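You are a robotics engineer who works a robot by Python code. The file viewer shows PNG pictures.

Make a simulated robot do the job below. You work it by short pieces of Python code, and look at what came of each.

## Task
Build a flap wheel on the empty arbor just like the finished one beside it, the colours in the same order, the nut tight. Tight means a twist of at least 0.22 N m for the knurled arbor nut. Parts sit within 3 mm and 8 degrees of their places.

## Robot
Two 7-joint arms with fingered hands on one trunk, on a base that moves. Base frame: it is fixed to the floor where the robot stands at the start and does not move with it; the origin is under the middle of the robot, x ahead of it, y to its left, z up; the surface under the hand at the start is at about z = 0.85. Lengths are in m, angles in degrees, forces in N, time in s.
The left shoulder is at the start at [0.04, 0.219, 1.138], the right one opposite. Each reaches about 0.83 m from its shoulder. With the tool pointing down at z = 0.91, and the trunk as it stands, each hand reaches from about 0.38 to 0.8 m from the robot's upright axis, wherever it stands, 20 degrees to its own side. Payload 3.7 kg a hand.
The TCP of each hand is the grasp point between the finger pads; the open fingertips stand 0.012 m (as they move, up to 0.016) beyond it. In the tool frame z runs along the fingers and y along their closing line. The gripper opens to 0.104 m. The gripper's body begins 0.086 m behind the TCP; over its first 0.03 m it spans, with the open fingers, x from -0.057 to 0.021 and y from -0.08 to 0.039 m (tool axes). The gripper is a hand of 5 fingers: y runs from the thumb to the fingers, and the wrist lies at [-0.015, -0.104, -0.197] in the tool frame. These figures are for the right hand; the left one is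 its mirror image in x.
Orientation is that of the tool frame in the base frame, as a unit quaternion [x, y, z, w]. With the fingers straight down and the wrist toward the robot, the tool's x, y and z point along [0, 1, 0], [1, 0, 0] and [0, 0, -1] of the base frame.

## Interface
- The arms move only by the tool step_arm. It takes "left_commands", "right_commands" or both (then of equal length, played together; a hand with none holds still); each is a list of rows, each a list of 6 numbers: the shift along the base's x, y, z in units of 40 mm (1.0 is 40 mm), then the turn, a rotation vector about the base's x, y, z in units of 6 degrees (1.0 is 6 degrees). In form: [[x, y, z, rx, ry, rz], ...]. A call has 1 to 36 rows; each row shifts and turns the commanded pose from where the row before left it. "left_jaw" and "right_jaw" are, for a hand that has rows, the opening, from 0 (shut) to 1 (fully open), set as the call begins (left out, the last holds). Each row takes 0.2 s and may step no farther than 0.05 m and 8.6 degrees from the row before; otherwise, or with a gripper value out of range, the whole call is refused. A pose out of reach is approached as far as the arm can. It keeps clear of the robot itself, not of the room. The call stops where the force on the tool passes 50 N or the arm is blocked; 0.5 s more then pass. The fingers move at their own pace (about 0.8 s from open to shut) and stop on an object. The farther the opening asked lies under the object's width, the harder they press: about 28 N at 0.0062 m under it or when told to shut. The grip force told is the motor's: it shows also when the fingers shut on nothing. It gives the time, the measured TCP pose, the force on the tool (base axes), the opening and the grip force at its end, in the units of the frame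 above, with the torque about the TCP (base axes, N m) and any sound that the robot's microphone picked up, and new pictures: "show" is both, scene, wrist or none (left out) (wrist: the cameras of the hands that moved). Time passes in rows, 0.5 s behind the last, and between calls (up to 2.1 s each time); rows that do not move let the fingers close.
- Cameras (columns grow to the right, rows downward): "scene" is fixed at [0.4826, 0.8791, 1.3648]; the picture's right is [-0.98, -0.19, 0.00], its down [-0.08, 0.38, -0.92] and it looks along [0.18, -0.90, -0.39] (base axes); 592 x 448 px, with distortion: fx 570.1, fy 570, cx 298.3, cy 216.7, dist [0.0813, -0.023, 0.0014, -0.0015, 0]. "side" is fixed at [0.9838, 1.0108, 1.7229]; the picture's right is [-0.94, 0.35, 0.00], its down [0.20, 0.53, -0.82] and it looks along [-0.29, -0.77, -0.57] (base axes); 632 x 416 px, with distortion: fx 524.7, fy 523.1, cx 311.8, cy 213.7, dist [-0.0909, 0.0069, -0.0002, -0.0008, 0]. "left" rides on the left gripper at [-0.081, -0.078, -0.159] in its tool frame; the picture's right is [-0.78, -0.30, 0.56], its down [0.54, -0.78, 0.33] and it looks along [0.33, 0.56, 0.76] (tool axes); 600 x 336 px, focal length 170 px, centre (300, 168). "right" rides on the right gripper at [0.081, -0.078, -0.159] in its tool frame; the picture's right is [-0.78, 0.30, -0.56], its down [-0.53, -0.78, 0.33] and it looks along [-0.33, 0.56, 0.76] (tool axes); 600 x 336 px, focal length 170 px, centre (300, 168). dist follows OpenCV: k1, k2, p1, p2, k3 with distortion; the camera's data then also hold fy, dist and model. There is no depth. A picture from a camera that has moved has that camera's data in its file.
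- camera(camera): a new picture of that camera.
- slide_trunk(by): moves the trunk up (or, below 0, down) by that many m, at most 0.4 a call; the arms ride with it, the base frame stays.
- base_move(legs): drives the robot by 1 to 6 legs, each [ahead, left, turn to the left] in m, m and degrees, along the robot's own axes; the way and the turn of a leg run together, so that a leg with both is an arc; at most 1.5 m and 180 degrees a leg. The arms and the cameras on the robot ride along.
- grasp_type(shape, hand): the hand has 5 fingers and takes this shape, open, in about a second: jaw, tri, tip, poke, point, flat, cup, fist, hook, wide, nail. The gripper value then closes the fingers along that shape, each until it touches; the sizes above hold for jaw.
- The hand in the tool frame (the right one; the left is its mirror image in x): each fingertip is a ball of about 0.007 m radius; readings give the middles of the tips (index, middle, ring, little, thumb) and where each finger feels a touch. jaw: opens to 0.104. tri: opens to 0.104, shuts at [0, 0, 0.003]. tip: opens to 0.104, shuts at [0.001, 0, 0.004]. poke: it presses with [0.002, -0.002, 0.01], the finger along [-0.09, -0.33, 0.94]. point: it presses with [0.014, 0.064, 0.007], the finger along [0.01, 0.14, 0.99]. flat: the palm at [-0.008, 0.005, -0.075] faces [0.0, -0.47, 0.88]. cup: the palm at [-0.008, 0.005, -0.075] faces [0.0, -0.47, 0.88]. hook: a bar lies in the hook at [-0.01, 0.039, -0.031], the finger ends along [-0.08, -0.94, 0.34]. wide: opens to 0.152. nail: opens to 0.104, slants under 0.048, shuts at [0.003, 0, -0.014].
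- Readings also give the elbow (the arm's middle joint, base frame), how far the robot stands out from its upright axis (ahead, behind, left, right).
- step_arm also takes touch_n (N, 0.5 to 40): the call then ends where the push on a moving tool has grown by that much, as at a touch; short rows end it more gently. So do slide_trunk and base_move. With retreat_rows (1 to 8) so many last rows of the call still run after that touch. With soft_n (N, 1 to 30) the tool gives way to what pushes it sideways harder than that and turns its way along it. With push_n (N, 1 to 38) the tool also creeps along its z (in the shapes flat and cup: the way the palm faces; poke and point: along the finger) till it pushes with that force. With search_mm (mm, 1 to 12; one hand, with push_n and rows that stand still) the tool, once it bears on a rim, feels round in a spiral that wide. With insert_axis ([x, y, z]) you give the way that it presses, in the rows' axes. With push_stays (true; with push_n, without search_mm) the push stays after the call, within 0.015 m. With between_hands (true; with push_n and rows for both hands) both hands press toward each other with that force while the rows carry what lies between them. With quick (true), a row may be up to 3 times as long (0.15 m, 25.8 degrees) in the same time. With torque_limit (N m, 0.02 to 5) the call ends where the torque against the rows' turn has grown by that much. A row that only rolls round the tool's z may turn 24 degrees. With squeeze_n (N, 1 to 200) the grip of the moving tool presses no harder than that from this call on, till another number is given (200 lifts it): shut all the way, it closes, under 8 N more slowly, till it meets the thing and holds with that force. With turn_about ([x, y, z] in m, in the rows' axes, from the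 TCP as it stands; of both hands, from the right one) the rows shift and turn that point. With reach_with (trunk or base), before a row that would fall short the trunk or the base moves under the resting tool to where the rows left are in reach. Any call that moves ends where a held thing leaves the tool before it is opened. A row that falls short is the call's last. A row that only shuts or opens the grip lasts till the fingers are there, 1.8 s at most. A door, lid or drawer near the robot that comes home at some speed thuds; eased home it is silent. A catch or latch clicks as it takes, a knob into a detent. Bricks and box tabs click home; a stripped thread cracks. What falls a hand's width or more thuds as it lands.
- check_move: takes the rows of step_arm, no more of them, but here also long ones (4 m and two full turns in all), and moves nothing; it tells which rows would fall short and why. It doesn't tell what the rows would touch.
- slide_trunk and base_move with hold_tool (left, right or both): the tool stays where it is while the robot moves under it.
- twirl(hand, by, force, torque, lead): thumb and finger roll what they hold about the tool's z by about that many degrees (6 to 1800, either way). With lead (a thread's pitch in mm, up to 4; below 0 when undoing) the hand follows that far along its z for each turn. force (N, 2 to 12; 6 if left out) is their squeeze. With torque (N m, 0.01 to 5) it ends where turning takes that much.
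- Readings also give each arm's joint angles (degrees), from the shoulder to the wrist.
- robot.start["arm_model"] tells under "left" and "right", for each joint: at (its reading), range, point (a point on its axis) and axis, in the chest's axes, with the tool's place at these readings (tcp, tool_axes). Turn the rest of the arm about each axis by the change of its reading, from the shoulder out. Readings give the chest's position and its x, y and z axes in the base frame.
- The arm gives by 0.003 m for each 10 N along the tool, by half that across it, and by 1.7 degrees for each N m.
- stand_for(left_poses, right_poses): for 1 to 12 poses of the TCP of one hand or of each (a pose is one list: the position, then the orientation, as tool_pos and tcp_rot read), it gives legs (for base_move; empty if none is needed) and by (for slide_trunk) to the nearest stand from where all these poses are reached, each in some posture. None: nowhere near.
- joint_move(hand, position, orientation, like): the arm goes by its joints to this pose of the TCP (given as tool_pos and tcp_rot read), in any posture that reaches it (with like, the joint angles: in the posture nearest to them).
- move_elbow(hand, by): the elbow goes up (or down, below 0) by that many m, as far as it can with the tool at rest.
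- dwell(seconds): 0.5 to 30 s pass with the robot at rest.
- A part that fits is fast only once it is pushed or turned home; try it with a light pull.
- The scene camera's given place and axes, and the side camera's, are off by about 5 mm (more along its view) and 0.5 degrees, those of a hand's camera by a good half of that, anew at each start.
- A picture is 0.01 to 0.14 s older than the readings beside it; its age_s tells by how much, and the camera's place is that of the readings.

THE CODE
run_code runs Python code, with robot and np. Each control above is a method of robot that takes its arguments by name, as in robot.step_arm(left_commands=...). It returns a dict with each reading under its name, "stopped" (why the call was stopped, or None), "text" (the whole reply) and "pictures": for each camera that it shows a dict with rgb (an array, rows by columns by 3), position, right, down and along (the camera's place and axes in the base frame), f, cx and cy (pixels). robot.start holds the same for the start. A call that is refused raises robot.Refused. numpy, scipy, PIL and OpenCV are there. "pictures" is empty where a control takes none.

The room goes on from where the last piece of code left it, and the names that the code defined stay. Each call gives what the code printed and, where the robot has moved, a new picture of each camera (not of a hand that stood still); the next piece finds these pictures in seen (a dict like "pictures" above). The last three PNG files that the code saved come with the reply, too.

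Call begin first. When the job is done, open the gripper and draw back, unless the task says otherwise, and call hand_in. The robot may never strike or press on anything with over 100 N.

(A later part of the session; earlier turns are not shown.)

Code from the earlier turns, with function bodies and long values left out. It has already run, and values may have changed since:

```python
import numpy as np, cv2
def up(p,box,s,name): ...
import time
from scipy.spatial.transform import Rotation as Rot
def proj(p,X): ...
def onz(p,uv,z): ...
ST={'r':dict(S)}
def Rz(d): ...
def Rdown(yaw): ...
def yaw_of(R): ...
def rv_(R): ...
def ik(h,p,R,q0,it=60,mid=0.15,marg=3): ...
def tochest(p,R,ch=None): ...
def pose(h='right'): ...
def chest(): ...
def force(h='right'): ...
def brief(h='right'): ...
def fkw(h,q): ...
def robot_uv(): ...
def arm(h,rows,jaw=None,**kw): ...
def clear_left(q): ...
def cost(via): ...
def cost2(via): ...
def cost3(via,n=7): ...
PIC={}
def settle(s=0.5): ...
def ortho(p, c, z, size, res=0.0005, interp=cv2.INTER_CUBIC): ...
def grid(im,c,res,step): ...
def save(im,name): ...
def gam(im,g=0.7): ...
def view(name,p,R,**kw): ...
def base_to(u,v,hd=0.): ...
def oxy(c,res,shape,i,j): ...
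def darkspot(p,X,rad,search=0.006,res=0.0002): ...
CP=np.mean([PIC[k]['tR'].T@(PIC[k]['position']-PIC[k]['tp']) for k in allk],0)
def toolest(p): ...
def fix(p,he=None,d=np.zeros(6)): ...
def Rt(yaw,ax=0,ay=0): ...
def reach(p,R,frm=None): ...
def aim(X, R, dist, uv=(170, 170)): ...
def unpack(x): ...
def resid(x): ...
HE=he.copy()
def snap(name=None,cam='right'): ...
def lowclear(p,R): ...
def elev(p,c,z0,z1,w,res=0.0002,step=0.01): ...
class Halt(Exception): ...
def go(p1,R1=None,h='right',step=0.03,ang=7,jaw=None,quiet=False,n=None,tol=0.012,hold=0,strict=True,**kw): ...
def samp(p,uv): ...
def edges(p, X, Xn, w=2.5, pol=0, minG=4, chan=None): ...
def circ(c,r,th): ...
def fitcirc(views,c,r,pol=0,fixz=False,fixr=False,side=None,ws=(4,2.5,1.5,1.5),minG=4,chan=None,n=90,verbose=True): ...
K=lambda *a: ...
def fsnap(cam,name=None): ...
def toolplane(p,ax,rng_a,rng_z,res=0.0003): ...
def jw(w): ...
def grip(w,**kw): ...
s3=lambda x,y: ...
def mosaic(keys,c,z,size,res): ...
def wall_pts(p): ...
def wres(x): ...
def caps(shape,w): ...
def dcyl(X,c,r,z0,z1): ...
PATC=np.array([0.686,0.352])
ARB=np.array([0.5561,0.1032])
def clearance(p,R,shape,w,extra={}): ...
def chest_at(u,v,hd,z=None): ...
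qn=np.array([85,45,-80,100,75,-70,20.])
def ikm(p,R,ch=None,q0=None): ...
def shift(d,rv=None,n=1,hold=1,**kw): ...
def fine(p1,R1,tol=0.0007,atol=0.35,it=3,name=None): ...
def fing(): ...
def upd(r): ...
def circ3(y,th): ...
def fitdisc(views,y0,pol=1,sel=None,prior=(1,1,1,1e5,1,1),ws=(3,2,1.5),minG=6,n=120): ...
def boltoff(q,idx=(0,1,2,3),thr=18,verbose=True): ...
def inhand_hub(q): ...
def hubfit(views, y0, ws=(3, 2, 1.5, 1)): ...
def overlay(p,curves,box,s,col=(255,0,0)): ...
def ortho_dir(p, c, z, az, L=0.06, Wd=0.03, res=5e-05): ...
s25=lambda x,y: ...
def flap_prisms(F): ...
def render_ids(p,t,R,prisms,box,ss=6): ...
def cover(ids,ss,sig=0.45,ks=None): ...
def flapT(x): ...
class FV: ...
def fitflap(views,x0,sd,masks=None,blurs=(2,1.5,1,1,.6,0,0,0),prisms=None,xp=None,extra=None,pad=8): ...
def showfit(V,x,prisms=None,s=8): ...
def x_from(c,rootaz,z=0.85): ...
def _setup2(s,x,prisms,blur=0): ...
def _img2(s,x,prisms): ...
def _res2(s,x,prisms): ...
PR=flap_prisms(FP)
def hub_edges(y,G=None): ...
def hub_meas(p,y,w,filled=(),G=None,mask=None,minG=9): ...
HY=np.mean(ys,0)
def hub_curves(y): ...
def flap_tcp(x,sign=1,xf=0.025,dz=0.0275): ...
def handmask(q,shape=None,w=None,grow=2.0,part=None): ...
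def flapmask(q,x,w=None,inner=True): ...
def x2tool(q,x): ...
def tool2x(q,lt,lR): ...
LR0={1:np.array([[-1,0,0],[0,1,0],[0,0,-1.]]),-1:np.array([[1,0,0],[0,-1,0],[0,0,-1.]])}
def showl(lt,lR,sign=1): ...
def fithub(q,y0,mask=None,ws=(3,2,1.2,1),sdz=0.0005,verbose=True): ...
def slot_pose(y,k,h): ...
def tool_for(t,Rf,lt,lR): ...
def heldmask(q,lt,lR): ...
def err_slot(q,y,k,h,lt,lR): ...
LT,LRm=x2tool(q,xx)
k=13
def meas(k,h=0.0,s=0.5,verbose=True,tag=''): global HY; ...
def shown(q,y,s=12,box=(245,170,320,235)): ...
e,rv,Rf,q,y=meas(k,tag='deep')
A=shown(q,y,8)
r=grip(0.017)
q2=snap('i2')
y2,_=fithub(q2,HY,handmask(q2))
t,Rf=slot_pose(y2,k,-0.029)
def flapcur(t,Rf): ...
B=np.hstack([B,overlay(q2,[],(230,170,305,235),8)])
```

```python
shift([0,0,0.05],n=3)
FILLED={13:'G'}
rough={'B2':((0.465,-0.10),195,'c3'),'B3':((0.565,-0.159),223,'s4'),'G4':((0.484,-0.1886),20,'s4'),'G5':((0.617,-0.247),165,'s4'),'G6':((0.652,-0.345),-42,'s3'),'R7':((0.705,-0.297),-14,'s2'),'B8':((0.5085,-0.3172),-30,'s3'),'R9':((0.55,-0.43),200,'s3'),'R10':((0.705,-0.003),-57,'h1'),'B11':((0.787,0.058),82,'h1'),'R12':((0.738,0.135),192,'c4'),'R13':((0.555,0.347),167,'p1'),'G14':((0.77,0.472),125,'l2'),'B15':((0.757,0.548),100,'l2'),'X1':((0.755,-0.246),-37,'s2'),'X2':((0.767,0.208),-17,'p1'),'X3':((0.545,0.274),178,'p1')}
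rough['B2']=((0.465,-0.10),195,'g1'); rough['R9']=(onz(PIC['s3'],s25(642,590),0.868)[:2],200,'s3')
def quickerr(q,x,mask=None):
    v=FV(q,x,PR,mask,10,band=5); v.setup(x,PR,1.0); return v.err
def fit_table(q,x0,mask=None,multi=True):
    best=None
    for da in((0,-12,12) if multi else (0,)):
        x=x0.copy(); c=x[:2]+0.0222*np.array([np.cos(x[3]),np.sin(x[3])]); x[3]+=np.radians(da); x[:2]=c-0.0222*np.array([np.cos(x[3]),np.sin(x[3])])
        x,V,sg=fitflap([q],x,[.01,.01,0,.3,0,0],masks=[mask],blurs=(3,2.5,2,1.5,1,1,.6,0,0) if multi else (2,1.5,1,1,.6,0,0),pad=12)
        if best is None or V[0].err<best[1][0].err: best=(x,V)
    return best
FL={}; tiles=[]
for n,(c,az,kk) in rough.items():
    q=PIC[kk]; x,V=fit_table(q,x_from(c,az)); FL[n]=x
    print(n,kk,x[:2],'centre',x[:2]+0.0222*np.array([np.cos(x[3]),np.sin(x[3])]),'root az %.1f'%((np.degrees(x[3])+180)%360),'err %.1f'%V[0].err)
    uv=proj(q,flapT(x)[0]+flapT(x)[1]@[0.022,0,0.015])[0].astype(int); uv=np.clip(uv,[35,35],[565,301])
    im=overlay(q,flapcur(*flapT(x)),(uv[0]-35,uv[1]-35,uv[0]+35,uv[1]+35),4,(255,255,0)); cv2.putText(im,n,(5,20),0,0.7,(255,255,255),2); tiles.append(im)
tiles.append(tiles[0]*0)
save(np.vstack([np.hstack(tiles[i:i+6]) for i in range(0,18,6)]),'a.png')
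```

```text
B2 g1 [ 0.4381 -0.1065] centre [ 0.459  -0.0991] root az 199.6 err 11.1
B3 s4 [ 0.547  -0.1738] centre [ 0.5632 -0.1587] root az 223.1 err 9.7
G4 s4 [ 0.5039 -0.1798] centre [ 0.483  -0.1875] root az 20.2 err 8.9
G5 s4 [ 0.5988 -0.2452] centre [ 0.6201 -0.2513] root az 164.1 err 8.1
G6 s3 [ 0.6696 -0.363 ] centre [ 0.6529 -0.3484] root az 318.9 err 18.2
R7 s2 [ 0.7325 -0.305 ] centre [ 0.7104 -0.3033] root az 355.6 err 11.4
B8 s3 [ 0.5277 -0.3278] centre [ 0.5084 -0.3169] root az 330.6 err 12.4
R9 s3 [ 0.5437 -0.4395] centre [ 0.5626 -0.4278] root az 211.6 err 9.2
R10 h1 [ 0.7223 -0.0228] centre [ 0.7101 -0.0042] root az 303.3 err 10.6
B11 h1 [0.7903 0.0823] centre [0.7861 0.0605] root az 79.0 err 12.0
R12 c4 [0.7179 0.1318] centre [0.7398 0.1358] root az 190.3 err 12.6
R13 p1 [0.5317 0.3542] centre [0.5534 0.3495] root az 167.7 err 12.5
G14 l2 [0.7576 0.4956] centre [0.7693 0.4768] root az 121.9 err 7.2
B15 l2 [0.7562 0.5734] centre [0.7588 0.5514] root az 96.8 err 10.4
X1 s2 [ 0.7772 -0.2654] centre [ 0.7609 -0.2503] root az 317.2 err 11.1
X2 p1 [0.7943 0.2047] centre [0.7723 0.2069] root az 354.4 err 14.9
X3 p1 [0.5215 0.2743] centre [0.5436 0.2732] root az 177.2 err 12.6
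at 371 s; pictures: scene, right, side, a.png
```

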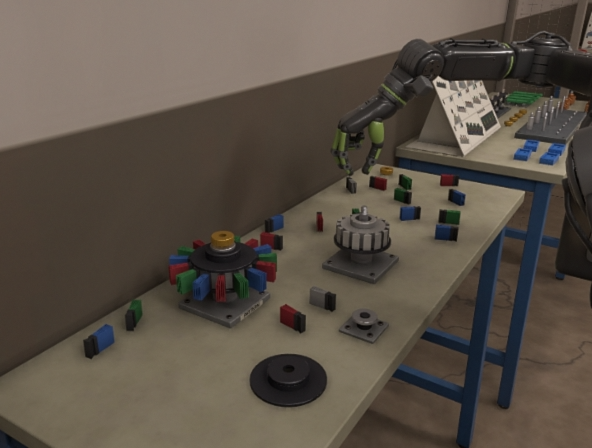

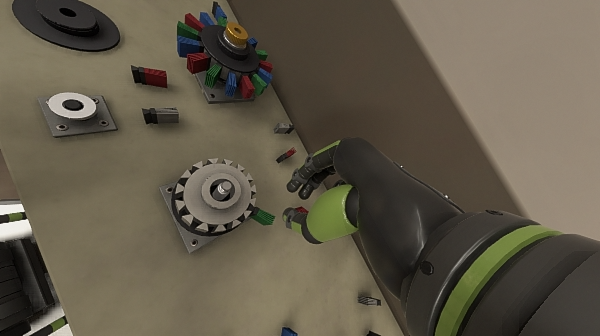

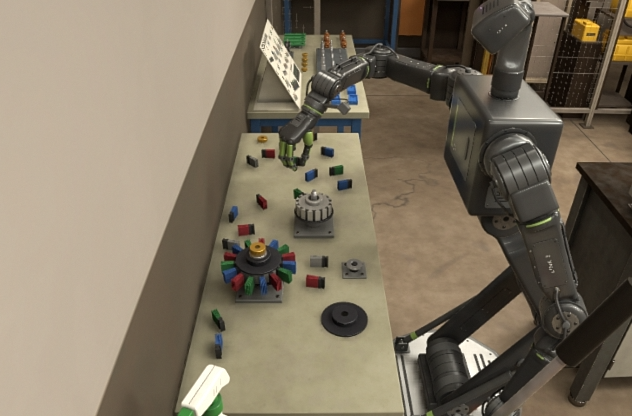

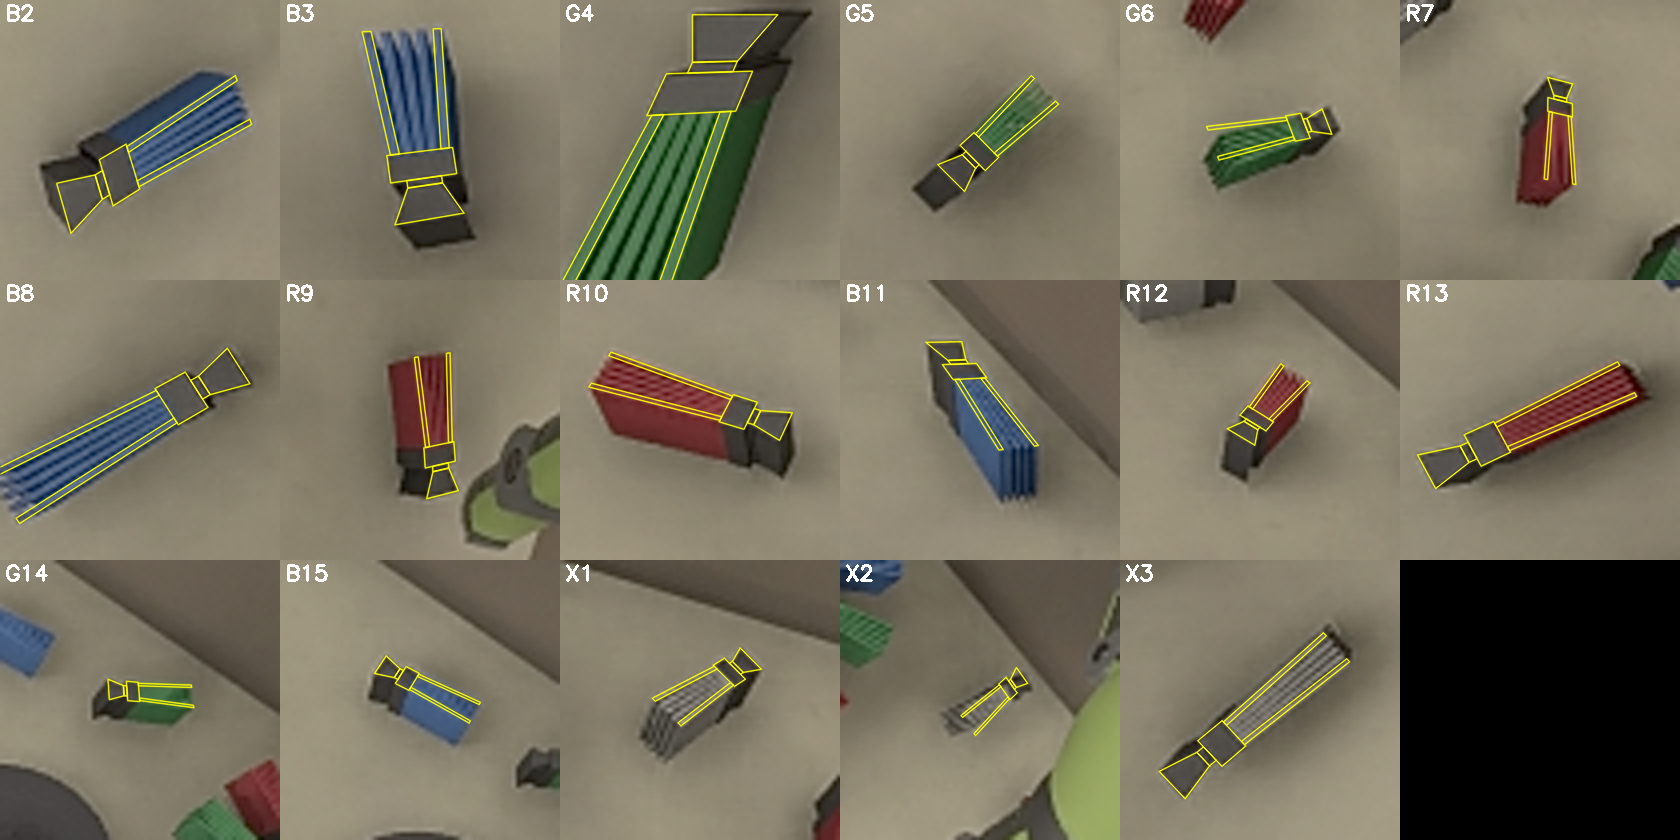

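```python
def dflap(X,x):
    t,R=flapT(x); L=(X-t)@R; d=np.abs(L-[0.02225,0,0.015])-[0.02225,0.0065,0.015]
    return np.linalg.norm(np.maximum(d,0),axis=1)+np.minimum(d.max(1),0)
OBST={'flangeB':((0.4893,0.4594),0.054,0.85,0.87),'washer':((0.4565,0.2933),0.03,0.85,0.877),'nut':((0.745,-0.438),0.022,0.85,0.87)}
def clr(p,R,w,skip=(),shape='tri',wheel=True):
    ex=dict(OBST)
    if wheel: ex['wheel']=(ARB,0.088,0.9,0.936)
    c=clearance(p,R,shape,w,ex); P,Rr=caps(shape,w); X=p+P@R.T
    for n,x in FL.items():
        if n not in skip: c[n]=round(float((dflap(X,x)-Rr).min())*1e3,1)
    c['table']=round(float((X[:,2]-0.85-Rr).min())*1e3,1)
    k=min(c,key=c.get); return c[k],k
def margin(poses,st):
    ch=chest_at(*st); m=99; q=qn
    for p,R in poses:
        q,e,mg=ik('right',*tochest(p,R,ch),q,it=30)
        if e>1e-3 or q[5]>0 or q[4]<-20: return -99
        m=min(m,mg,q[3]-22)
    return m
def best_stance(poses,need=14):
    cur=robot_uv(); m=margin(poses,cur)
    if m>=need: return None,m
    pm=np.mean([p for p,_ in poses],0); best=(-99,None)
    for hd in(0,-12,14,27):
        for u in(0.07,0.11,0.15):
            for dv in(0.0,0.1,0.2,0.3):
                v=float(np.clip(pm[1]+dv,-0.2,0.28 if hd>=0 else 0.26))
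                if hd>20 and u>0.13: continue
                mm=min(margin(poses,(u,v,hd)),28)-0.05*abs(hd)-5*abs(v-cur[1])
                if mm>best[0]: best=(mm,(u,v,hd))
    return best[1],best[0]
ZT=1.025
def travel(p,R,poses,zt=ZT):
    # go to a point above p at travel height, moving the base if need be
    pc,Rc=pose()
    if pc[2]<zt-0.004: go(np.r_[pc[:2],zt],quiet=True,step=0.025)
    st,m=best_stance([(np.r_[p[:2],zt],R)]+poses)
    if st is not None:
        if m<5: raise Halt('no stance %s'%m)
        u,v,hd=robot_uv(); go(np.array([u,v,zt])+Rz(hd)@[0.46,-0.17,0],Rdown(hd+50),quiet=True,step=0.04,ang=8)
        base_to(*st); settle()
    pc,Rc=pose(); tgt=np.r_[p[:2],zt]
    for s in np.linspace(0,1,8):
        Ri=Rot.from_rotvec(s*rv_(R@Rc.T)).as_matrix()@Rc; c=clearance(pc+(tgt-pc)*s,Ri,'tri',0.027)
        if c['wall']<1: raise Halt('wall on the way %s'%c)
    ok,tx=reach(tgt,R)
    if not ok: raise Halt(tx)
    go(tgt,R,quiet=True,step=0.04,ang=8)
for n,x in FL.items():
    if n[0]=='X': continue
    s=''
    for sg_ in(1,-1):
        p,R,yaw=flap_tcp(x,sg_)
        if -50<yaw<150: s+=' sign %d yaw %.0f clr %s stance %s'%(sg_,yaw,clr(p,R,0.026,[n]),best_stance([(p,R),(np.r_[p[:2],ZT],R)]))
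    print(n,s)
for k in(10,11,12,13,14,0,1,2):
    p,R=tool_for(*slot_pose(HY,k,-0.015),LT,LR0[1]); print(k,round(yaw_of(R)),[round(margin([(p,R),(np.r_[p[:2],ZT],R)],st)) for st in[(0.11,0.19,0),(0.11,0.28,0),(0.07,0.2,0)]])
```

```text
B2  sign 1 yaw 110 clr (16.5, 'table') stance (None, np.float64(25.83880633259183))
B3  sign 1 yaw 133 clr (16.5, 'table') stance ((0.15, -0.1567628581988731, 14), np.float64(25.575472409611603)) sign -1 yaw -47 clr (16.5, 'table') stance (None, np.float64(15.240578701015622))
G4  sign -1 yaw 110 clr (16.5, 'table') stance (None, np.float64(15.708601897010695))
G5  sign 1 yaw 74 clr (16.5, 'table') stance (None, np.float64(21.54553429704825))
G6  sign -1 yaw 49 clr (11.6, 'R7') stance ((0.07, -0.046556458503019316, 0), np.float64(26.826504408090873))
R7  sign -1 yaw 86 clr (16.5, 'table') stance ((0.15, -0.10310187024443901, 0), np.float64(26.543777349383774))
B8  sign -1 yaw 61 clr (16.5, 'table') stance (None, np.float64(31.86782501883684))
R9  sign 1 yaw 122 clr (16.5, 'table') stance ((0.11, -0.2, 27), np.float64(23.237482462681964))
R10  sign -1 yaw 33 clr (16.5, 'table') stance (None, np.float64(50.817297181720505))
B11  sign 1 yaw -11 clr (-7.9, 'wall') stance (None, np.float64(36.22033739268338))
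R12  sign 1 yaw 100 clr (4.4, 'wall') stance ((0.15, 0.2363054118252542, 14), np.float64(27.05918624026776))
R13  sign 1 yaw 78 clr (-14.5, 'pat') stance (None, np.float64(27.237373503655686))
G14  sign 1 yaw 32 clr (2.3, 'wall') stance ((0.11, 0.28, 27), np.float64(26.19071329939403))
B15  sign 1 yaw 7 clr (14.6, 'wall') stance ((0.11, 0.28, 27), np.float64(3.1083891989043524))
10 -36 [10, 11, 13]
11 -12 [15, 14, 24]
12 12 [21, 22, 30]
13 36 [32, 35, 42]
14 60 [46, 48, 48]
0 84 [41, 36, 37]
1 108 [29, 25, 25]
2 132 [18, 15, 12]
at 371 s; pictures: none, as the robot has not moved
```

```python
TILES=[]
def tile(im,txt,size=420):
    im=cv2.resize(np.clip(im,0,255).astype(np.uint8),(size,size),interpolation=cv2.INTER_AREA).copy(); cv2.putText(im,txt,(5,20),0,0.6,(255,255,0),2); TILES.append(im)
def flush(name='a.png',n=4):
    t=list(TILES); TILES.clear()
    if not t: return
    while len(t)%n and len(t)>n: t.append(t[0]*0)
    save(np.vstack([np.hstack(t[i:i+n]) for i in range(0,len(t),n)]),name)
def locate(n,q,mask):
    x0=FL[n]; res=[]
    for dl,da in[(0,0),(0.002,6),(-0.002,-6),(0.002,-6),(-0.002,6),(0.004,0),(-0.004,0)]:
        x=x0.copy(); e=np.array([np.cos(x[3]),np.sin(x[3])]); c=x[:2]+0.0222*e+dl*np.array([-e[1],e[0]]); x[3]+=np.radians(da); x[:2]=c-0.0222*np.array([np.cos(x[3]),np.sin(x[3])])
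        x,V,sg=fitflap([q],x,[.01,.01,0,.3,0,0],masks=[mask],blurs=(2.5,2,1.5,1,1,.6,0,0),pad=11); res.append((V[0].err,x))
        if V[0].err<10.0: break
    return min(res,key=lambda a:a[0])
def grasp_pose(x,sign,xf,dz,ax,ay):
    p,R,yaw=flap_tcp(x,sign,xf,dz); return p,Rt(yaw,ax,ay)
def pick(n,sign=1,xf=0.025,dz=0.0275,ax=0,ay=0,w=0.026,sq=14,minclr=4,up_=0.045):
    global LT,LRm,HELD,SIGN
    pg,R=grasp_pose(FL[n],sign,xf,dz,ax,ay)
    c=min(clr(pg+[0,0,h],R,w,[n]) for h in(0,0.01,0.02,0.04,0.07)); print('pick',n,'yaw %.0f'%yaw_of(R),'clr',c)
    if c[0]<minclr: raise Halt('clearance')
    if ST['r']['right_shape']!='tri': upd(robot.grasp_type(shape='tri',hand='right'))
    if abs(ST['r']['right_width']-w)>0.003: grip(w)
    travel(pg,R,[(pg,R)]); settle()
    go(pg+[0,0,0.085],R,quiet=True,step=0.025); settle(); q=snap('pk0')
    err,x=locate(n,q,handmask(q,'tri',w)); dx=(x-FL[n]); print(' located err %.1f moved'%err,(dx[:2]*1e3).round(1),round(np.degrees(dx[3]),1))
    tile(overlay(q,flapcur(*flapT(x)),(235,175,305,245),6,(255,255,0)),n+' seen')
    if err>14 or np.hypot(*dx[:2])>0.008: flush(); raise Halt('flap not found well')
    FL[n]=x; pg,R=grasp_pose(x,sign,xf,dz,ax,ay)
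    shift(pg+[0,0,0.018]-q['tp'],rv=np.degrees(rv_(R@q['tR'].T)),n=5)
    q=fine(pg+[0,0,0.018],R,tol=0.0013,atol=0.6,it=2)
    d=pg-q['tp']; r=shift(np.r_[d[:2]*0.6,d[2]],n=5,touch_n=3)
    if r['stopped']: brief(); fing(); flush(); raise Halt('touch on the way down')
    settle(); q=snap('pk1'); d=pg-q['tp']
    if abs(d[2])>0.001 or np.hypot(*d[:2])>0.0022: shift(d*0.8); settle(); q=snap('pk1')
    lt,lR=x2tool(q,x)
    xa,V,sg=fitflap([q],x,[.003,.003,0,.1,0,0],masks=[flapmask(q,x,w)],blurs=(1,.6,0,0))
    if V[0].err<13: lt,lR=x2tool(q,xa)
    print(' before closing',showl(lt,lR,sign))
    grip(0.0,squeeze_n=sq); settle(); q=snap('pk2'); lt[2]+=0 
    wd=ST['r']['right_width']; tc=ST['r'].get('right_touch')
    if not(0.004<wd<0.012) or tc is None or tc[0] is None or tc[1] is None or tc[4] is None: brief(); fing(); print('grip odd')
    shift([0,0,0.012],n=3,hold=0); shift([0,0,up_],n=3)
    LT=lt.copy(); LRm=lR.copy()
    if ax==0 and ay==0: LT[1]=-0.0025; LRm=LR0[sign].copy()
    HELD=n; SIGN=sign; PICKED[n]=FL.pop(n); print(' held w',ST['r']['right_width'],'gf',ST['r']['right_finger_force'])
PICKED={}
def inhand(tag='in hand',sdz=0):
    global LT,LRm
    settle(); q=snap('ih'); res=[]
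    for dy in(0,0.0012,-0.0012):
        x0=tool2x(q,LT+[0,dy,0],LRm); xx,V,sg=fitflap([q],x0,[.005,.005,sdz,.15,0.04,0.04],masks=[flapmask(q,x0)],blurs=(1.5,1,1,.6,0,0,0)); res.append((V[0].err,xx,V))
        if V[0].err<9.5: break
    err,xx,V=min(res,key=lambda a:a[0]); lt,lR=x2tool(q,xx); print(' ',tag,showl(lt,lR,SIGN),'err %.1f'%err)
    tile(overlay(q,[flapT(xx)[0]+V_[[4,5,6,7,4]]@flapT(xx)[1].T for V_,_ in PR[:4]+PR[-1:]]+[flapT(xx)[0]+PR[0][0][[0,1,2,3,0]]@flapT(xx)[1].T],(258,172,314,228),8),'%s %.1f'%(tag,err))
    if err<13: LT,LRm=lt,lR
    return err
def bg_clear(p,R):
    # is the table behind the held root free of things, as the camera sees it?
    cam=p+R@(CP+HE[:3]); d=9
    for loc in([0.028,-0.008,0.028],[0.028,0.006,0.0],[0.01,-0.008,0.028],[0.02,0.008,-0.002]):
        a=p+R@loc; v=(a-cam)/(cam[2]-a[2]); zs=np.arange(0.85,min(a[2],0.98),0.005); X=a+np.outer(a[2]-zs,v)
        D=[dcyl(X,ARB,0.088,0.9,0.936),dcyl(X,ARB,0.075,0.85,0.864),dcyl(X,ARB,0.025,0.85,0.972),dcyl(X,PATC,0.088,0.85,0.98),X[:,0]-0.39,0.82-X[:,0]]+[dcyl(X,*c) for c in OBST.values()]+[dflap(X,x) for x in FL.values()]
        d=min(d,min(x.min() for x in D))
    return d
def insert(k,stop_at=-0.0145):
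    global HY
    assert k not in FILLED and 'RGB'[k%3]==HELD[0]
    p1,R1=tool_for(*slot_pose(HY,k,0.0),LT,LRm); out=slot_pose(HY,k,0)[1]
    cands=[(p1+out@[dr,dt,dz]) for dz in(0.03,) for dr in(0.05,0.07,0.09,0.11) for dt in(0,-0.02,-0.04,0.02,-0.06)]
    cands=[c for c in cands if clearance(c,R1,'tri',0.012)['wall']>15]
    sc_=[min(bg_clear(c,R1),0.012)-0.02*np.linalg.norm(c-p1) for c in cands]; pm=cands[int(np.argmax(sc_))]
    travel(pm,R1,[(pm,R1),(p1-[0,0,0.015],R1)]); go(pm,R1,quiet=True,step=0.02)
    if inhand()>=13: flush(); raise Halt('in-hand fit poor')
    p1,R1=tool_for(*slot_pose(HY,k,0.012),LT,LRm); go(np.r_[p1[:2],pm[2]],R1,quiet=True,step=0.02); go(p1,R1,quiet=True,step=0.01)
    return seat(k,stop_at)
def seat(k,stop_at=-0.0145):
    e,rv,Rf,q,y=meas(k,tag=' high')
    shift(-Rf@np.r_[e[:2],e[2]-0.0035],rv=-Rf@rv*0.9,n=2)
    for att in range(7):
        for i in range(8):
            e,rv,Rf,q,y=meas(k,tag=' al',verbose=False)
            if np.hypot(*e[:2])<(0.00035 if i<4 else 0.0005) and e[2]<0.003 and np.abs(rv).max()<0.8: break
            shift(-Rf@np.r_[e[:2]*0.65,(e[2]-0.002)*0.7],rv=-Rf@rv*0.8 if np.abs(rv).max()>0.5 else None)
        print('  try',att,'after',i,'steps e',(e*1e3).round(2),rv.round(1))
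        dz=e[2]+0.0032; r=shift([0,0,-dz],n=int(dz/0.0006)+1,touch_n=2)
        e,rv,Rf,q,y=meas(k,tag='   probe '+('TOUCH' if r['stopped'] else 'free'))
        if not r['stopped']:
            r=shift([0,0,-0.003],n=5,touch_n=2.5)
            if not r['stopped']: break
            e,rv,Rf,q,y=meas(k,tag='   2nd TOUCH')
        if e[2]<-0.0035: break
        tile(overlay(q,hub_curves(y)+[(q['tp']+(LT+V_[[0,1,2,3,0]]@LRm.T)@q['tR'].T) for V_,_ in PR[:3]]+[(q['tp']+(LT+V_[[4,5,6,7,4]]@LRm.T)@q['tR'].T) for V_,_ in PR[:3]],(250,175,306,231),8),'blocked')
        shift([0,0,0.0025-e[2]])
        if att==3: flush(); raise Halt('not in after 4 tries')
    e,rv,Rf,q,y=meas(k,verbose=False); d=stop_at-e[2]
    r=shift(np.r_[-(Rf@np.r_[e[:2],0])[:2]*0.3,d],n=8,touch_n=3)
    e,rv,Rf,q,y=meas(k,tag='   deep '+('TOUCH' if r['stopped'] else 'free'))
    tile(overlay(q,[(q['tp']+(LT+V_[[4,5,6,7,4]]@LRm.T)@q['tR'].T) for V_,_ in PR[:3]],(250,172,314,236),7),'deep')
    if e[2]>-0.010: flush(); raise Halt('not deep enough')
    release(k)
def release(k):
    global HELD,HY
    grip(0.017); shift([0,0,0.02],n=3,hold=0); Rf=slot_pose(HY,k,0)[1]; shift(Rf@[0.025,0,0.025],n=2); settle()
    q=snap('done%d'%k); y,ql=fithub(q,HY,handmask(q)); HY=np.r_[0.7*HY[:3]+0.3*y[:3],y[3]]
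    t,Rf=slot_pose(y,k,-0.0295); uv=proj(q,t+Rf@[0.018,0,0.03])[0].astype(int)
    tile(overlay(q,flapcur(t,Rf),(uv[0]-30,uv[1]-30,uv[0]+30,uv[1]+30),7),'slot %d %s'%(k,HELD)); FILLED[k]=HELD[0]; HELD=None
t0=time.time()
pick('B2'); insert(14); flush(); print(time.time()-t0)
```

```text
pick B2 yaw 110 clr (16.5, 'table')
 located err 11.2 moved [-0.8 -1.3] -0.2
 before closing root-in-tool mm [23.68  0.74 28.41]  rot(roll,pitch,yaw) [-0.3 -0.4 -0. ]
 held w 0.0079 gf 14.0
  in hand root-in-tool mm [22.33 -3.62 28.41]  rot(roll,pitch,yaw) [-1.3 -1.1  1.2] err 7.6
 high e(r,t,z) [-0.33 -2.28 12.29] rot [-0.   0.1 -0.1] ph -5.90 n178 0.08 F [ 0.2  0.2 -0.8]
  try 0 after 1 steps e [-0.1  -0.32  2.39] [ 0.   0.1 -0.1]
   probe free e(r,t,z) [-0.82  0.07 -4.1 ] rot [ 0.   0.1 -0.1] ph -5.78 n177 0.09 F [-0.3  0.4 -0.4]
   deep free e(r,t,z) [ -1.33   0.63 -13.83] rot [ 0.   0.1 -0.4] ph -5.39 n177 0.08 F [ 0.3 -1.7  0.9]
  hub [0.556  0.104  0.9343] phase -5.26 n 190 mad 0.08
87.1972062587738
at 410 s; pictures: scene, right, side, a.png
```

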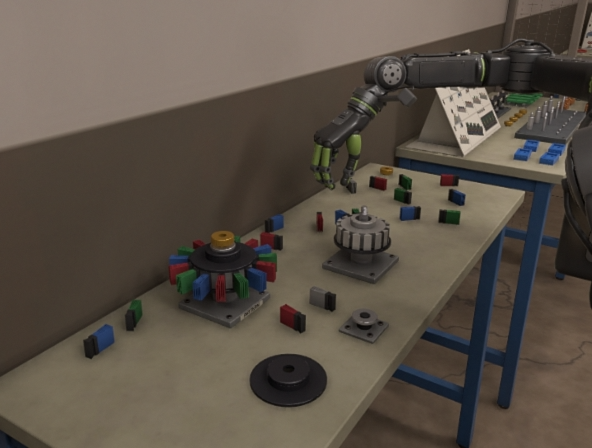

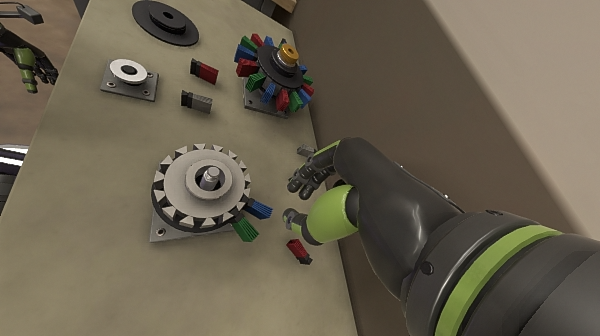

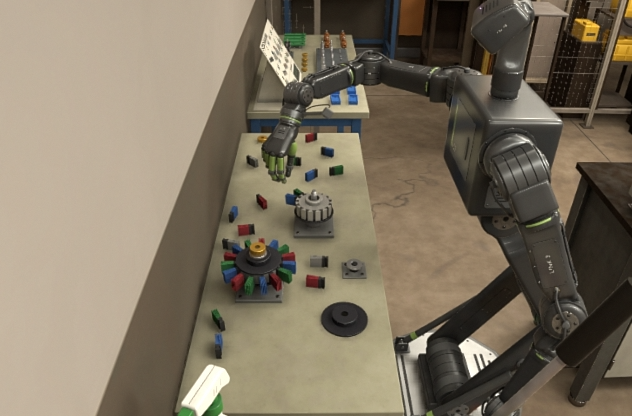

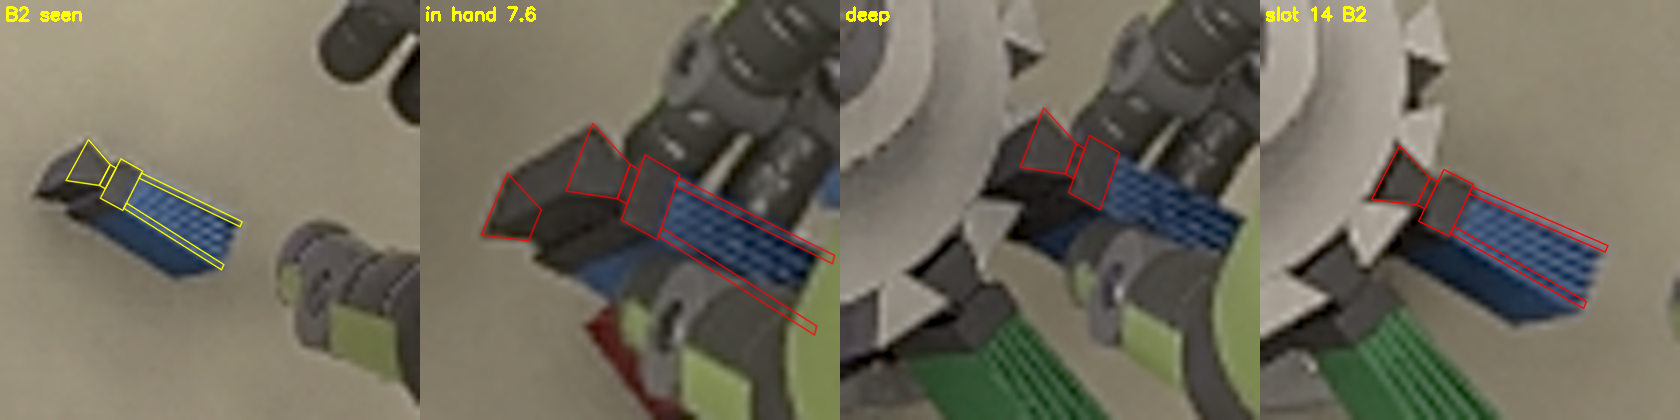

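```python
def grasp_pose(x,sign,xf,dz,ax,ay):
    p,R,yaw=flap_tcp(x,sign,xf,dz); return p+R[:,1]*0.0015,Rt(yaw,ax,ay)
pick('G5'); insert(1)
pick('R9'); insert(0); flush()
```

```text
pick G5 yaw 74 clr (16.5, 'table')
 located err 10.1 moved [-1.  -1.1] -0.1
 before closing root-in-tool mm [23.34  0.14 27.46]  rot(roll,pitch,yaw) [ 0.   0.3 -0.5]
 held w 0.0044 gf 13.8
  in hand root-in-tool mm [23.54 -6.85 27.45]  rot(roll,pitch,yaw) [-2.1  0.6  3.2] err 10.3
 high e(r,t,z) [ 1.7  -2.31 11.7 ] rot [ 0.1 -0.1  0. ] ph -5.28 n193 0.08 F [-0.9 -0.4 -1.1]
  try 0 after 4 steps e [0.43 0.09 1.65] [ 0.1 -0.1 -0. ]
   probe free e(r,t,z) [ 0.72 -0.27 -1.83] rot [-0.2  0.2  0.1] ph -5.34 n170 0.08 F [-0.4 -1.1  0.6]
   deep free e(r,t,z) [  0.75  -1.37 -14.3 ] rot [-0.2  0.1 -0.9] ph -4.33 n173 0.08 F [-0.8 -2.4  0.6]
  hub [0.5569 0.1044 0.9343] phase -4.55 n 184 mad 0.08
pick R9 yaw 122 clr (16.5, 'table')
base [ 0.1078 -0.2034 26.6   ] None
 located err 12.8 moved [ 0.8 -1.2] -0.1
 before closing root-in-tool mm [25.81 -1.15 26.3 ]  rot(roll,pitch,yaw) [0.1 0.5 0.3]
 held w 0.0064 gf 14.0
base [ 0.1107  0.1167 -0.5   ] None
  in hand root-in-tool mm [24.09 -1.49 26.29]  rot(roll,pitch,yaw) [ 0.  -1.5  0.2] err 9.5
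 high e(r,t,z) [ 0.3  -0.83 12.4 ] rot [ 0.3  0.1 -0.2] ph -4.51 n184 0.08 F [ 0.2 -0.9  0.6]
  try 0 after 4 steps e [ 0.08 -0.29  1.87] [0.1 0.1 0.3]
   probe free e(r,t,z) [-0.95 -1.1  -3.44] rot [0.2 0.1 0.3] ph -4.52 n185 0.09 F [-0.1 -1.   0.4]
   deep free e(r,t,z) [ -0.26  -1.35 -14.67] rot [ 0.2  0.1 -1. ] ph -3.21 n180 0.07 F [-0.3 -0.4 -0.3]
  hub [0.5569 0.1044 0.9336] phase -0.32 n 200 mad 0.07
at 505 s; pictures: scene, right, left, side, a.png
```

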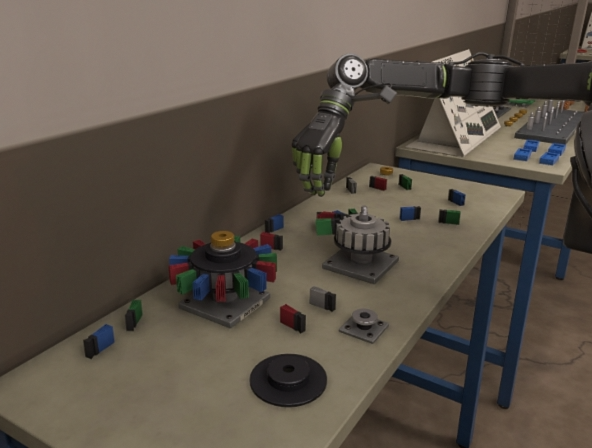

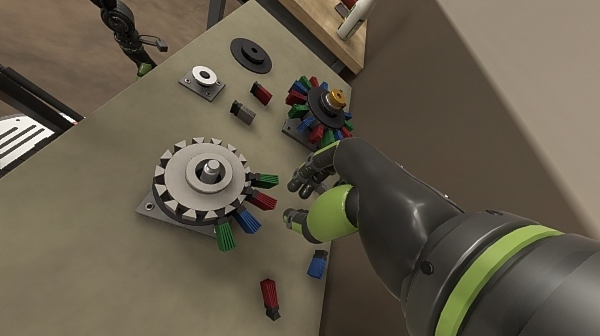

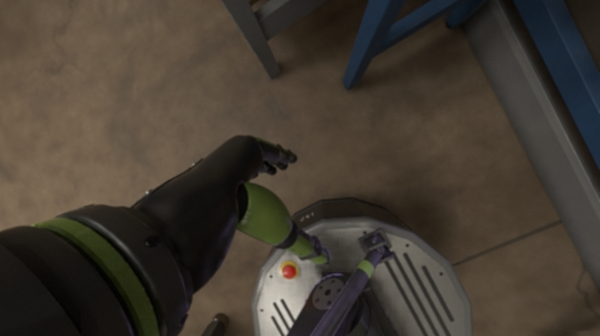

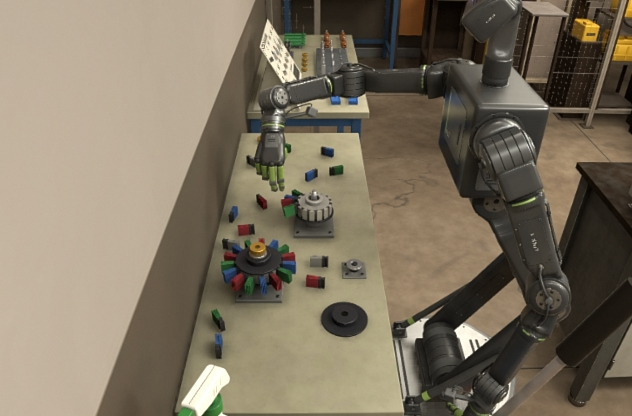

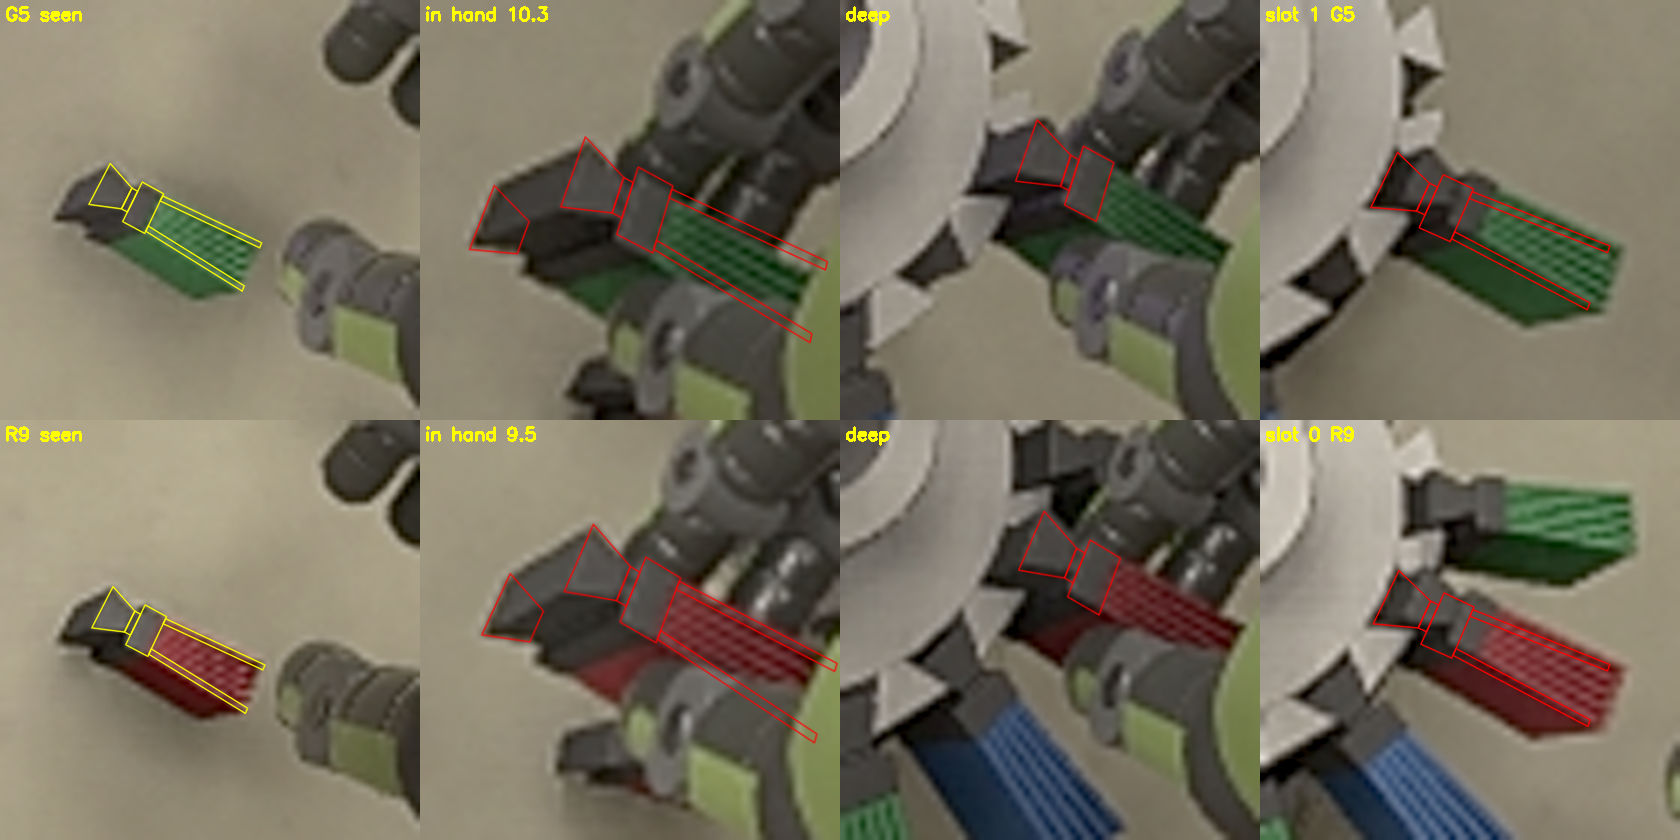

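```python
def slot_yaw(k): return (np.degrees(HY[3])+24*k+90+90)%360-90
def press(k,yaw=None):
    global HY
    yaw=slot_yaw(k) if yaw is None else yaw; R=Rdown(yaw)
    if ST['r']['right_shape']!='poke':
        pc,_=pose()
        if pc[2]<0.985: go(np.r_[pc[:2],0.99],quiet=True)
        upd(robot.grasp_type(shape='poke',hand='right'))
    def tgt(y,h): t,Rf=slot_pose(y,k,h); return t+Rf@[0.005,0,0]-R@[0.002,-0.002,0.010]
    go(tgt(HY,0.035),R,quiet=True,step=0.015); go(tgt(HY,0.022),R,quiet=True,step=0.01); settle(); q=snap('pr'); y,ql=fithub(q,HY,handmask(q,'tip',0.0,4),verbose=False)
    d=tgt(y,0.018)-q['tp']; shift(d)
    r=shift([0,0,-0.022],n=16,touch_n=4); settle(); q=snap('pr2'); y,ql=fithub(q,y,handmask(q,'tip',0.0,4),verbose=False); HY=np.r_[0.7*HY[:3]+0.3*y[:3],y[3]]
    tip=q['tp']+q['tR']@[0.002,-0.002,0.010]; t,Rf=slot_pose(y,k,0); e=Rf.T@(tip-t)
    print(' press',k,'touch' if r['stopped'] else 'NO TOUCH','tip(r,t,z)',(e*1e3).round(1),'touch',ST['r'].get('right_touch'),'ph %.1f'%np.degrees(y[3]))
    shift([0,0,0.03],n=2)
    return e[2]
press(0); q=snap(); up(q,(200,120,400,280),5,'b.png'); fing(); press(1); press(14); press(13)
def check(ks,name=None):
    global HY
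    Rf=slot_pose(HY,ks[len(ks)//2],0)[1]; shift(Rf@[0.04,0,0.02],n=2); settle(); q=snap(name); y,ql=fithub(q,HY,handmask(q,'tri',0.02,4)); HY=np.r_[0.7*HY[:3]+0.3*y[:3],y[3]]
    cur=sum([flapcur(*slot_pose(y,k,-0.0295)) for k in ks],[]); uv=proj(q,np.concatenate(cur)); x0,y0=np.maximum(uv.min(0).astype(int)-12,0); x1,y1=uv.max(0).astype(int)+12
    s=int(min(9,900/(y1-y0),800/(x1-x0))); return np.hstack([overlay(q,cur,(x0,y0,x1,y1),s),overlay(q,[],(x0,y0,x1,y1),s)])
save(check([13,14,0,1]),'a.png')
```

```text
press 0 touch tip(r,t,z) [ 4.9 -0.1  1.3] touch [[0.0001, 0.0018, 0.0105], None, None, None, None] ph -0.2
 tips [[0.002, 0.0014, 0.0032], [-0.0088, -0.0044, -0.048], [-0.0249, -0.0073, -0.0548], [-0.0368, -0.0093, -0.0615], [0.0063, -0.0026, -0.0403]] touch None
 press 1 touch tip(r,t,z) [ 4.7 -1.   1.7] touch [[-0.0012, 0.0008, 0.0101], None, None, None, None] ph 1.7
 press 14 touch tip(r,t,z) [5.9 1.  3.4] touch [[0.0052, 0.0046, 0.0113], None, None, None, None] ph 2.3
 press 13 touch tip(r,t,z) [ 5.2 -0.5  1.5] touch [[0.0002, 0.0019, 0.0098], None, None, None, None] ph 2.8
  hub [0.5562 0.1031 0.9343] phase 4.26 n 198 mad 0.10
at 541 s; pictures: scene, right, side, b.png, a.png
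```

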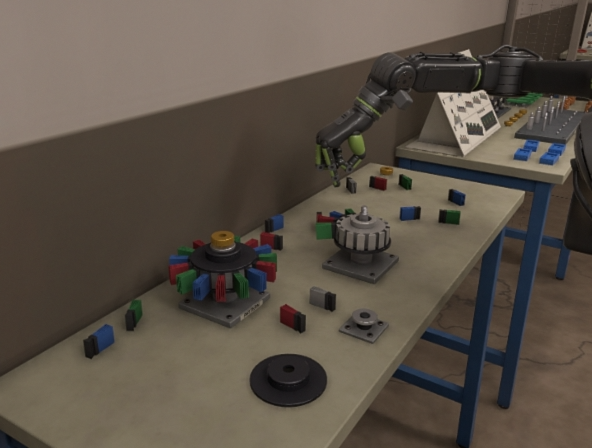

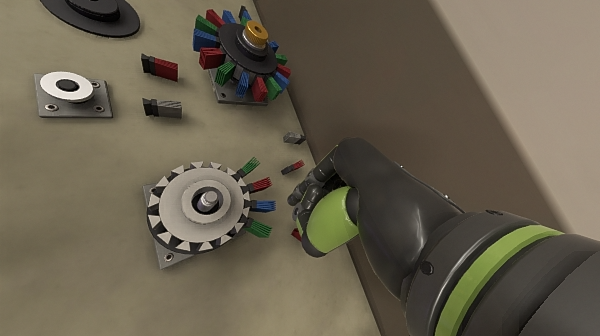

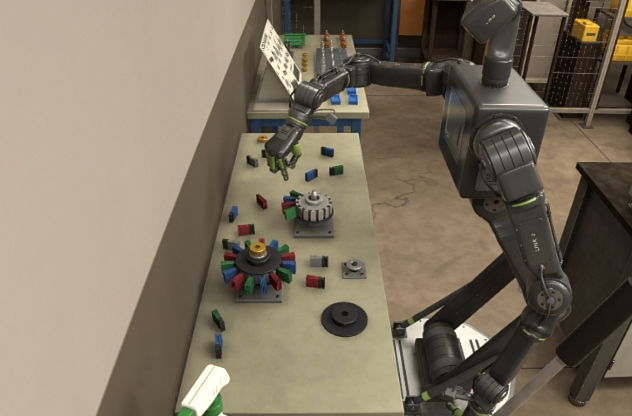

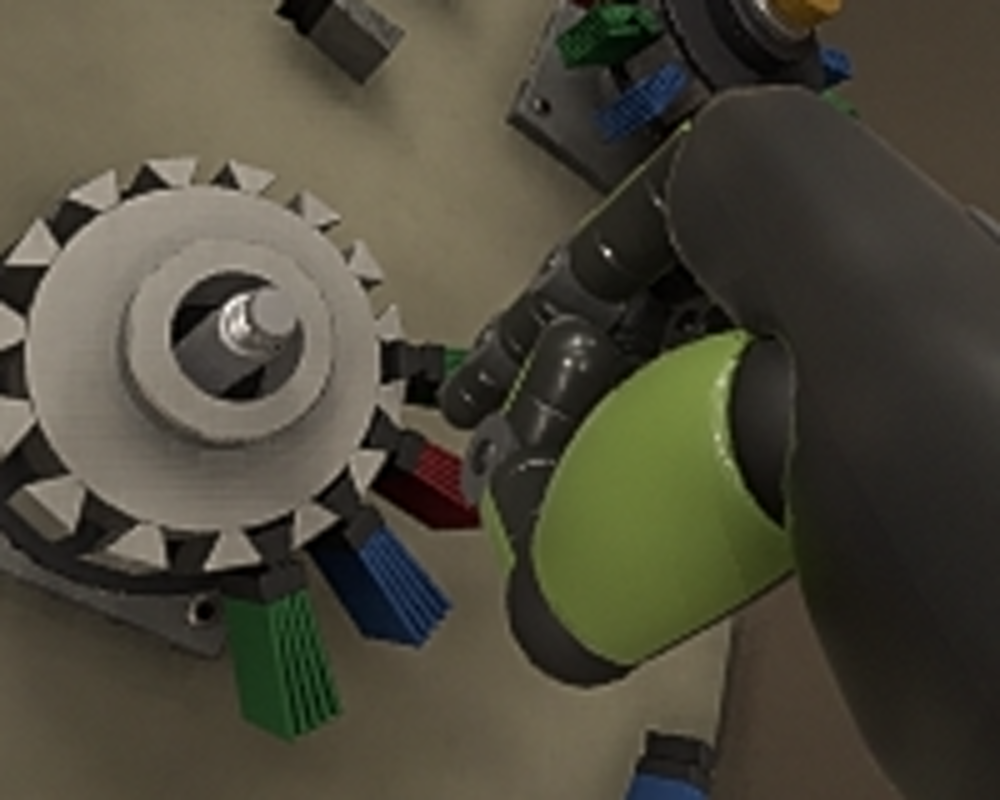

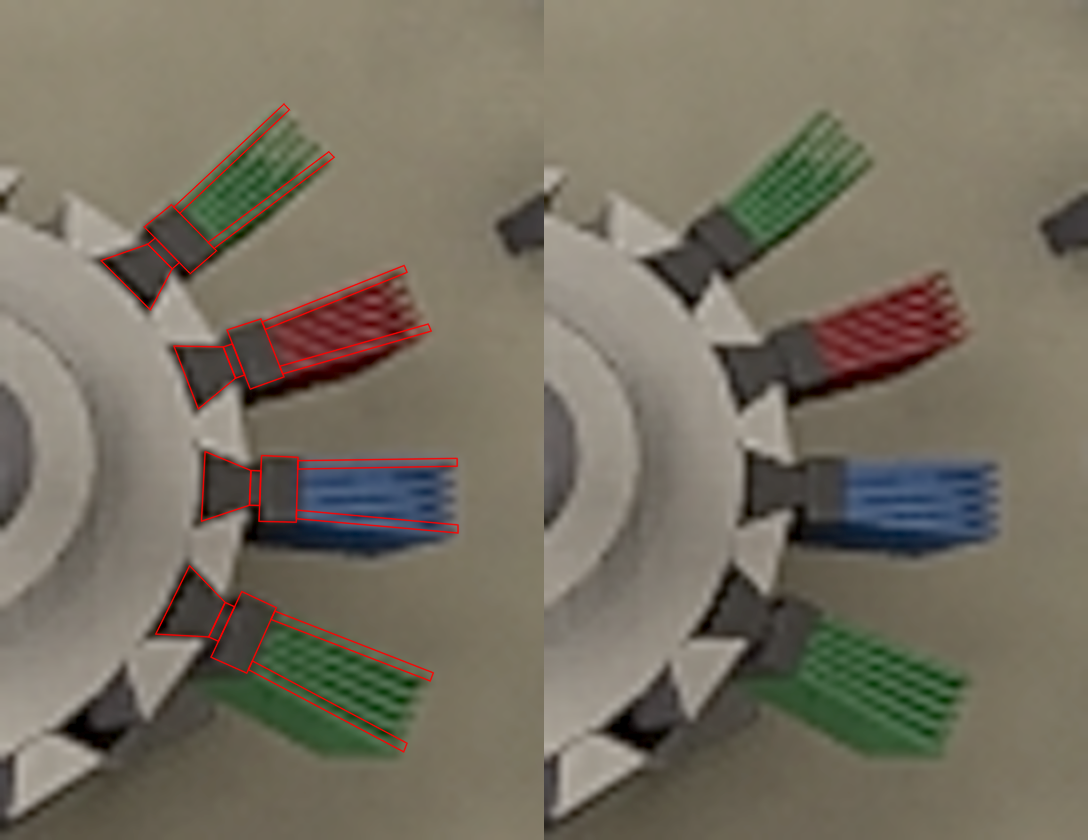

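```python
def release(k):
    global HELD,HY
    grip(0.017); shift([0,0,0.02],n=3,hold=0); shift([0,0,0.025],n=2)
    FILLED[k]=HELD[0]; nm=HELD; HELD=None
    z=press(k)
    Rf=slot_pose(HY,k,0)[1]; shift(Rf@[0.045,0,0.015],n=2); settle()
    q=snap('done%d'%k); y,ql=fithub(q,HY,handmask(q,'tri',0.01,4)); HY=np.r_[0.7*HY[:3]+0.3*y[:3],y[3]]
    t,Rf=slot_pose(y,k,-0.0295); uv=proj(q,t+Rf@[0.018,0,0.03])[0].astype(int)
    tile(overlay(q,flapcur(t,Rf),(uv[0]-30,uv[1]-30,uv[0]+30,uv[1]+30),7),'slot %d %s'%(k,nm))
    if z>0.0045: flush(); raise Halt('flap high')
_travel0=travel
def travel(p,R,poses,zt=ZT): return _travel0(p,R,poses,zt)
_pick0=pick
def pick(n,**kw):
    pc,_=pose()
    if pc[2]<ZT-0.004: go(np.r_[pc[:2],ZT],quiet=True,step=0.025)
    return _pick0(n,**kw)
pick('B3'); insert(11); flush(); print(robot_uv())
for spot in[(0.50,-0.08),(0.54,-0.08),(0.50,-0.12),(0.54,-0.12),(0.58,-0.12)]:
    print(spot,[(yaw,round(margin([(np.r_[spot,0.878],Rdown(yaw)),(np.r_[spot,0.97],Rdown(yaw)),(np.r_[spot,ZT],Rdown(yaw))],(0.11,0.1,0)))) for yaw in(-55,-45,-35,125,135,145)])
```

```text
pick B3 yaw 133 clr (16.5, 'table')
base [ 0.1484 -0.1519 14.3   ] None
 located err 11.9 moved [-0.3 -0.1] -0.3
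 before closing root-in-tool mm [24.8  -1.82 28.36]  rot(roll,pitch,yaw) [-0.4 -0.   0.6]
 held w 0.0049 gf 14.1
  in hand root-in-tool mm [24.72 -3.56 28.36]  rot(roll,pitch,yaw) [-1.8 -0.8  1.9] err 7.4
 high e(r,t,z) [-0.49 -0.25 13.36] rot [ 0.1 -0.3 -0.2] ph 4.21 n187 0.10 F [0.1 0.1 0. ]
  try 0 after 4 steps e [-0.11  0.26  1.13] [-0.1  0.1 -0.3]
   probe free e(r,t,z) [-0.45  0.74 -4.42] rot [-0.1  0.  -0.2] ph 4.33 n174 0.09 F [-1.1 -0.2 -0.3]
   deep free e(r,t,z) [  0.19  -0.39 -14.53] rot [-0.2  0.  -0.2] ph 4.35 n169 0.11 F [ 0.5  0.4 -1.1]
 press 11 touch tip(r,t,z) [ 4.4 -1.1  1.9] touch [[0.0005, 0.0023, 0.01], None, None, None, None] ph 5.2
  hub [0.5565 0.1026 0.9341] phase 5.19 n 191 mad 0.09
[ 0.1484 -0.1519 14.2   ]
(0.5, -0.08) [(-55, 4), (-45, 6), (-35, 9), (125, 24), (135, 21), (145, 17)]
(0.54, -0.08) [(-55, 7), (-45, 10), (-35, 13), (125, 22), (135, 18), (145, 14)]
(0.5, -0.12) [(-55, 5), (-45, 9), (-35, 7), (125, 22), (135, 18), (145, 15)]
(0.54, -0.12) [(-55, 9), (-45, 11), (-35, 14), (125, 19), (135, 15), (145, 12)]
(0.58, -0.12) [(-55, 12), (-45, 14), (-35, 17), (125, 16), (135, 12), (145, 9)]
at 601 s; pictures: scene, right, left, side, a.png
```

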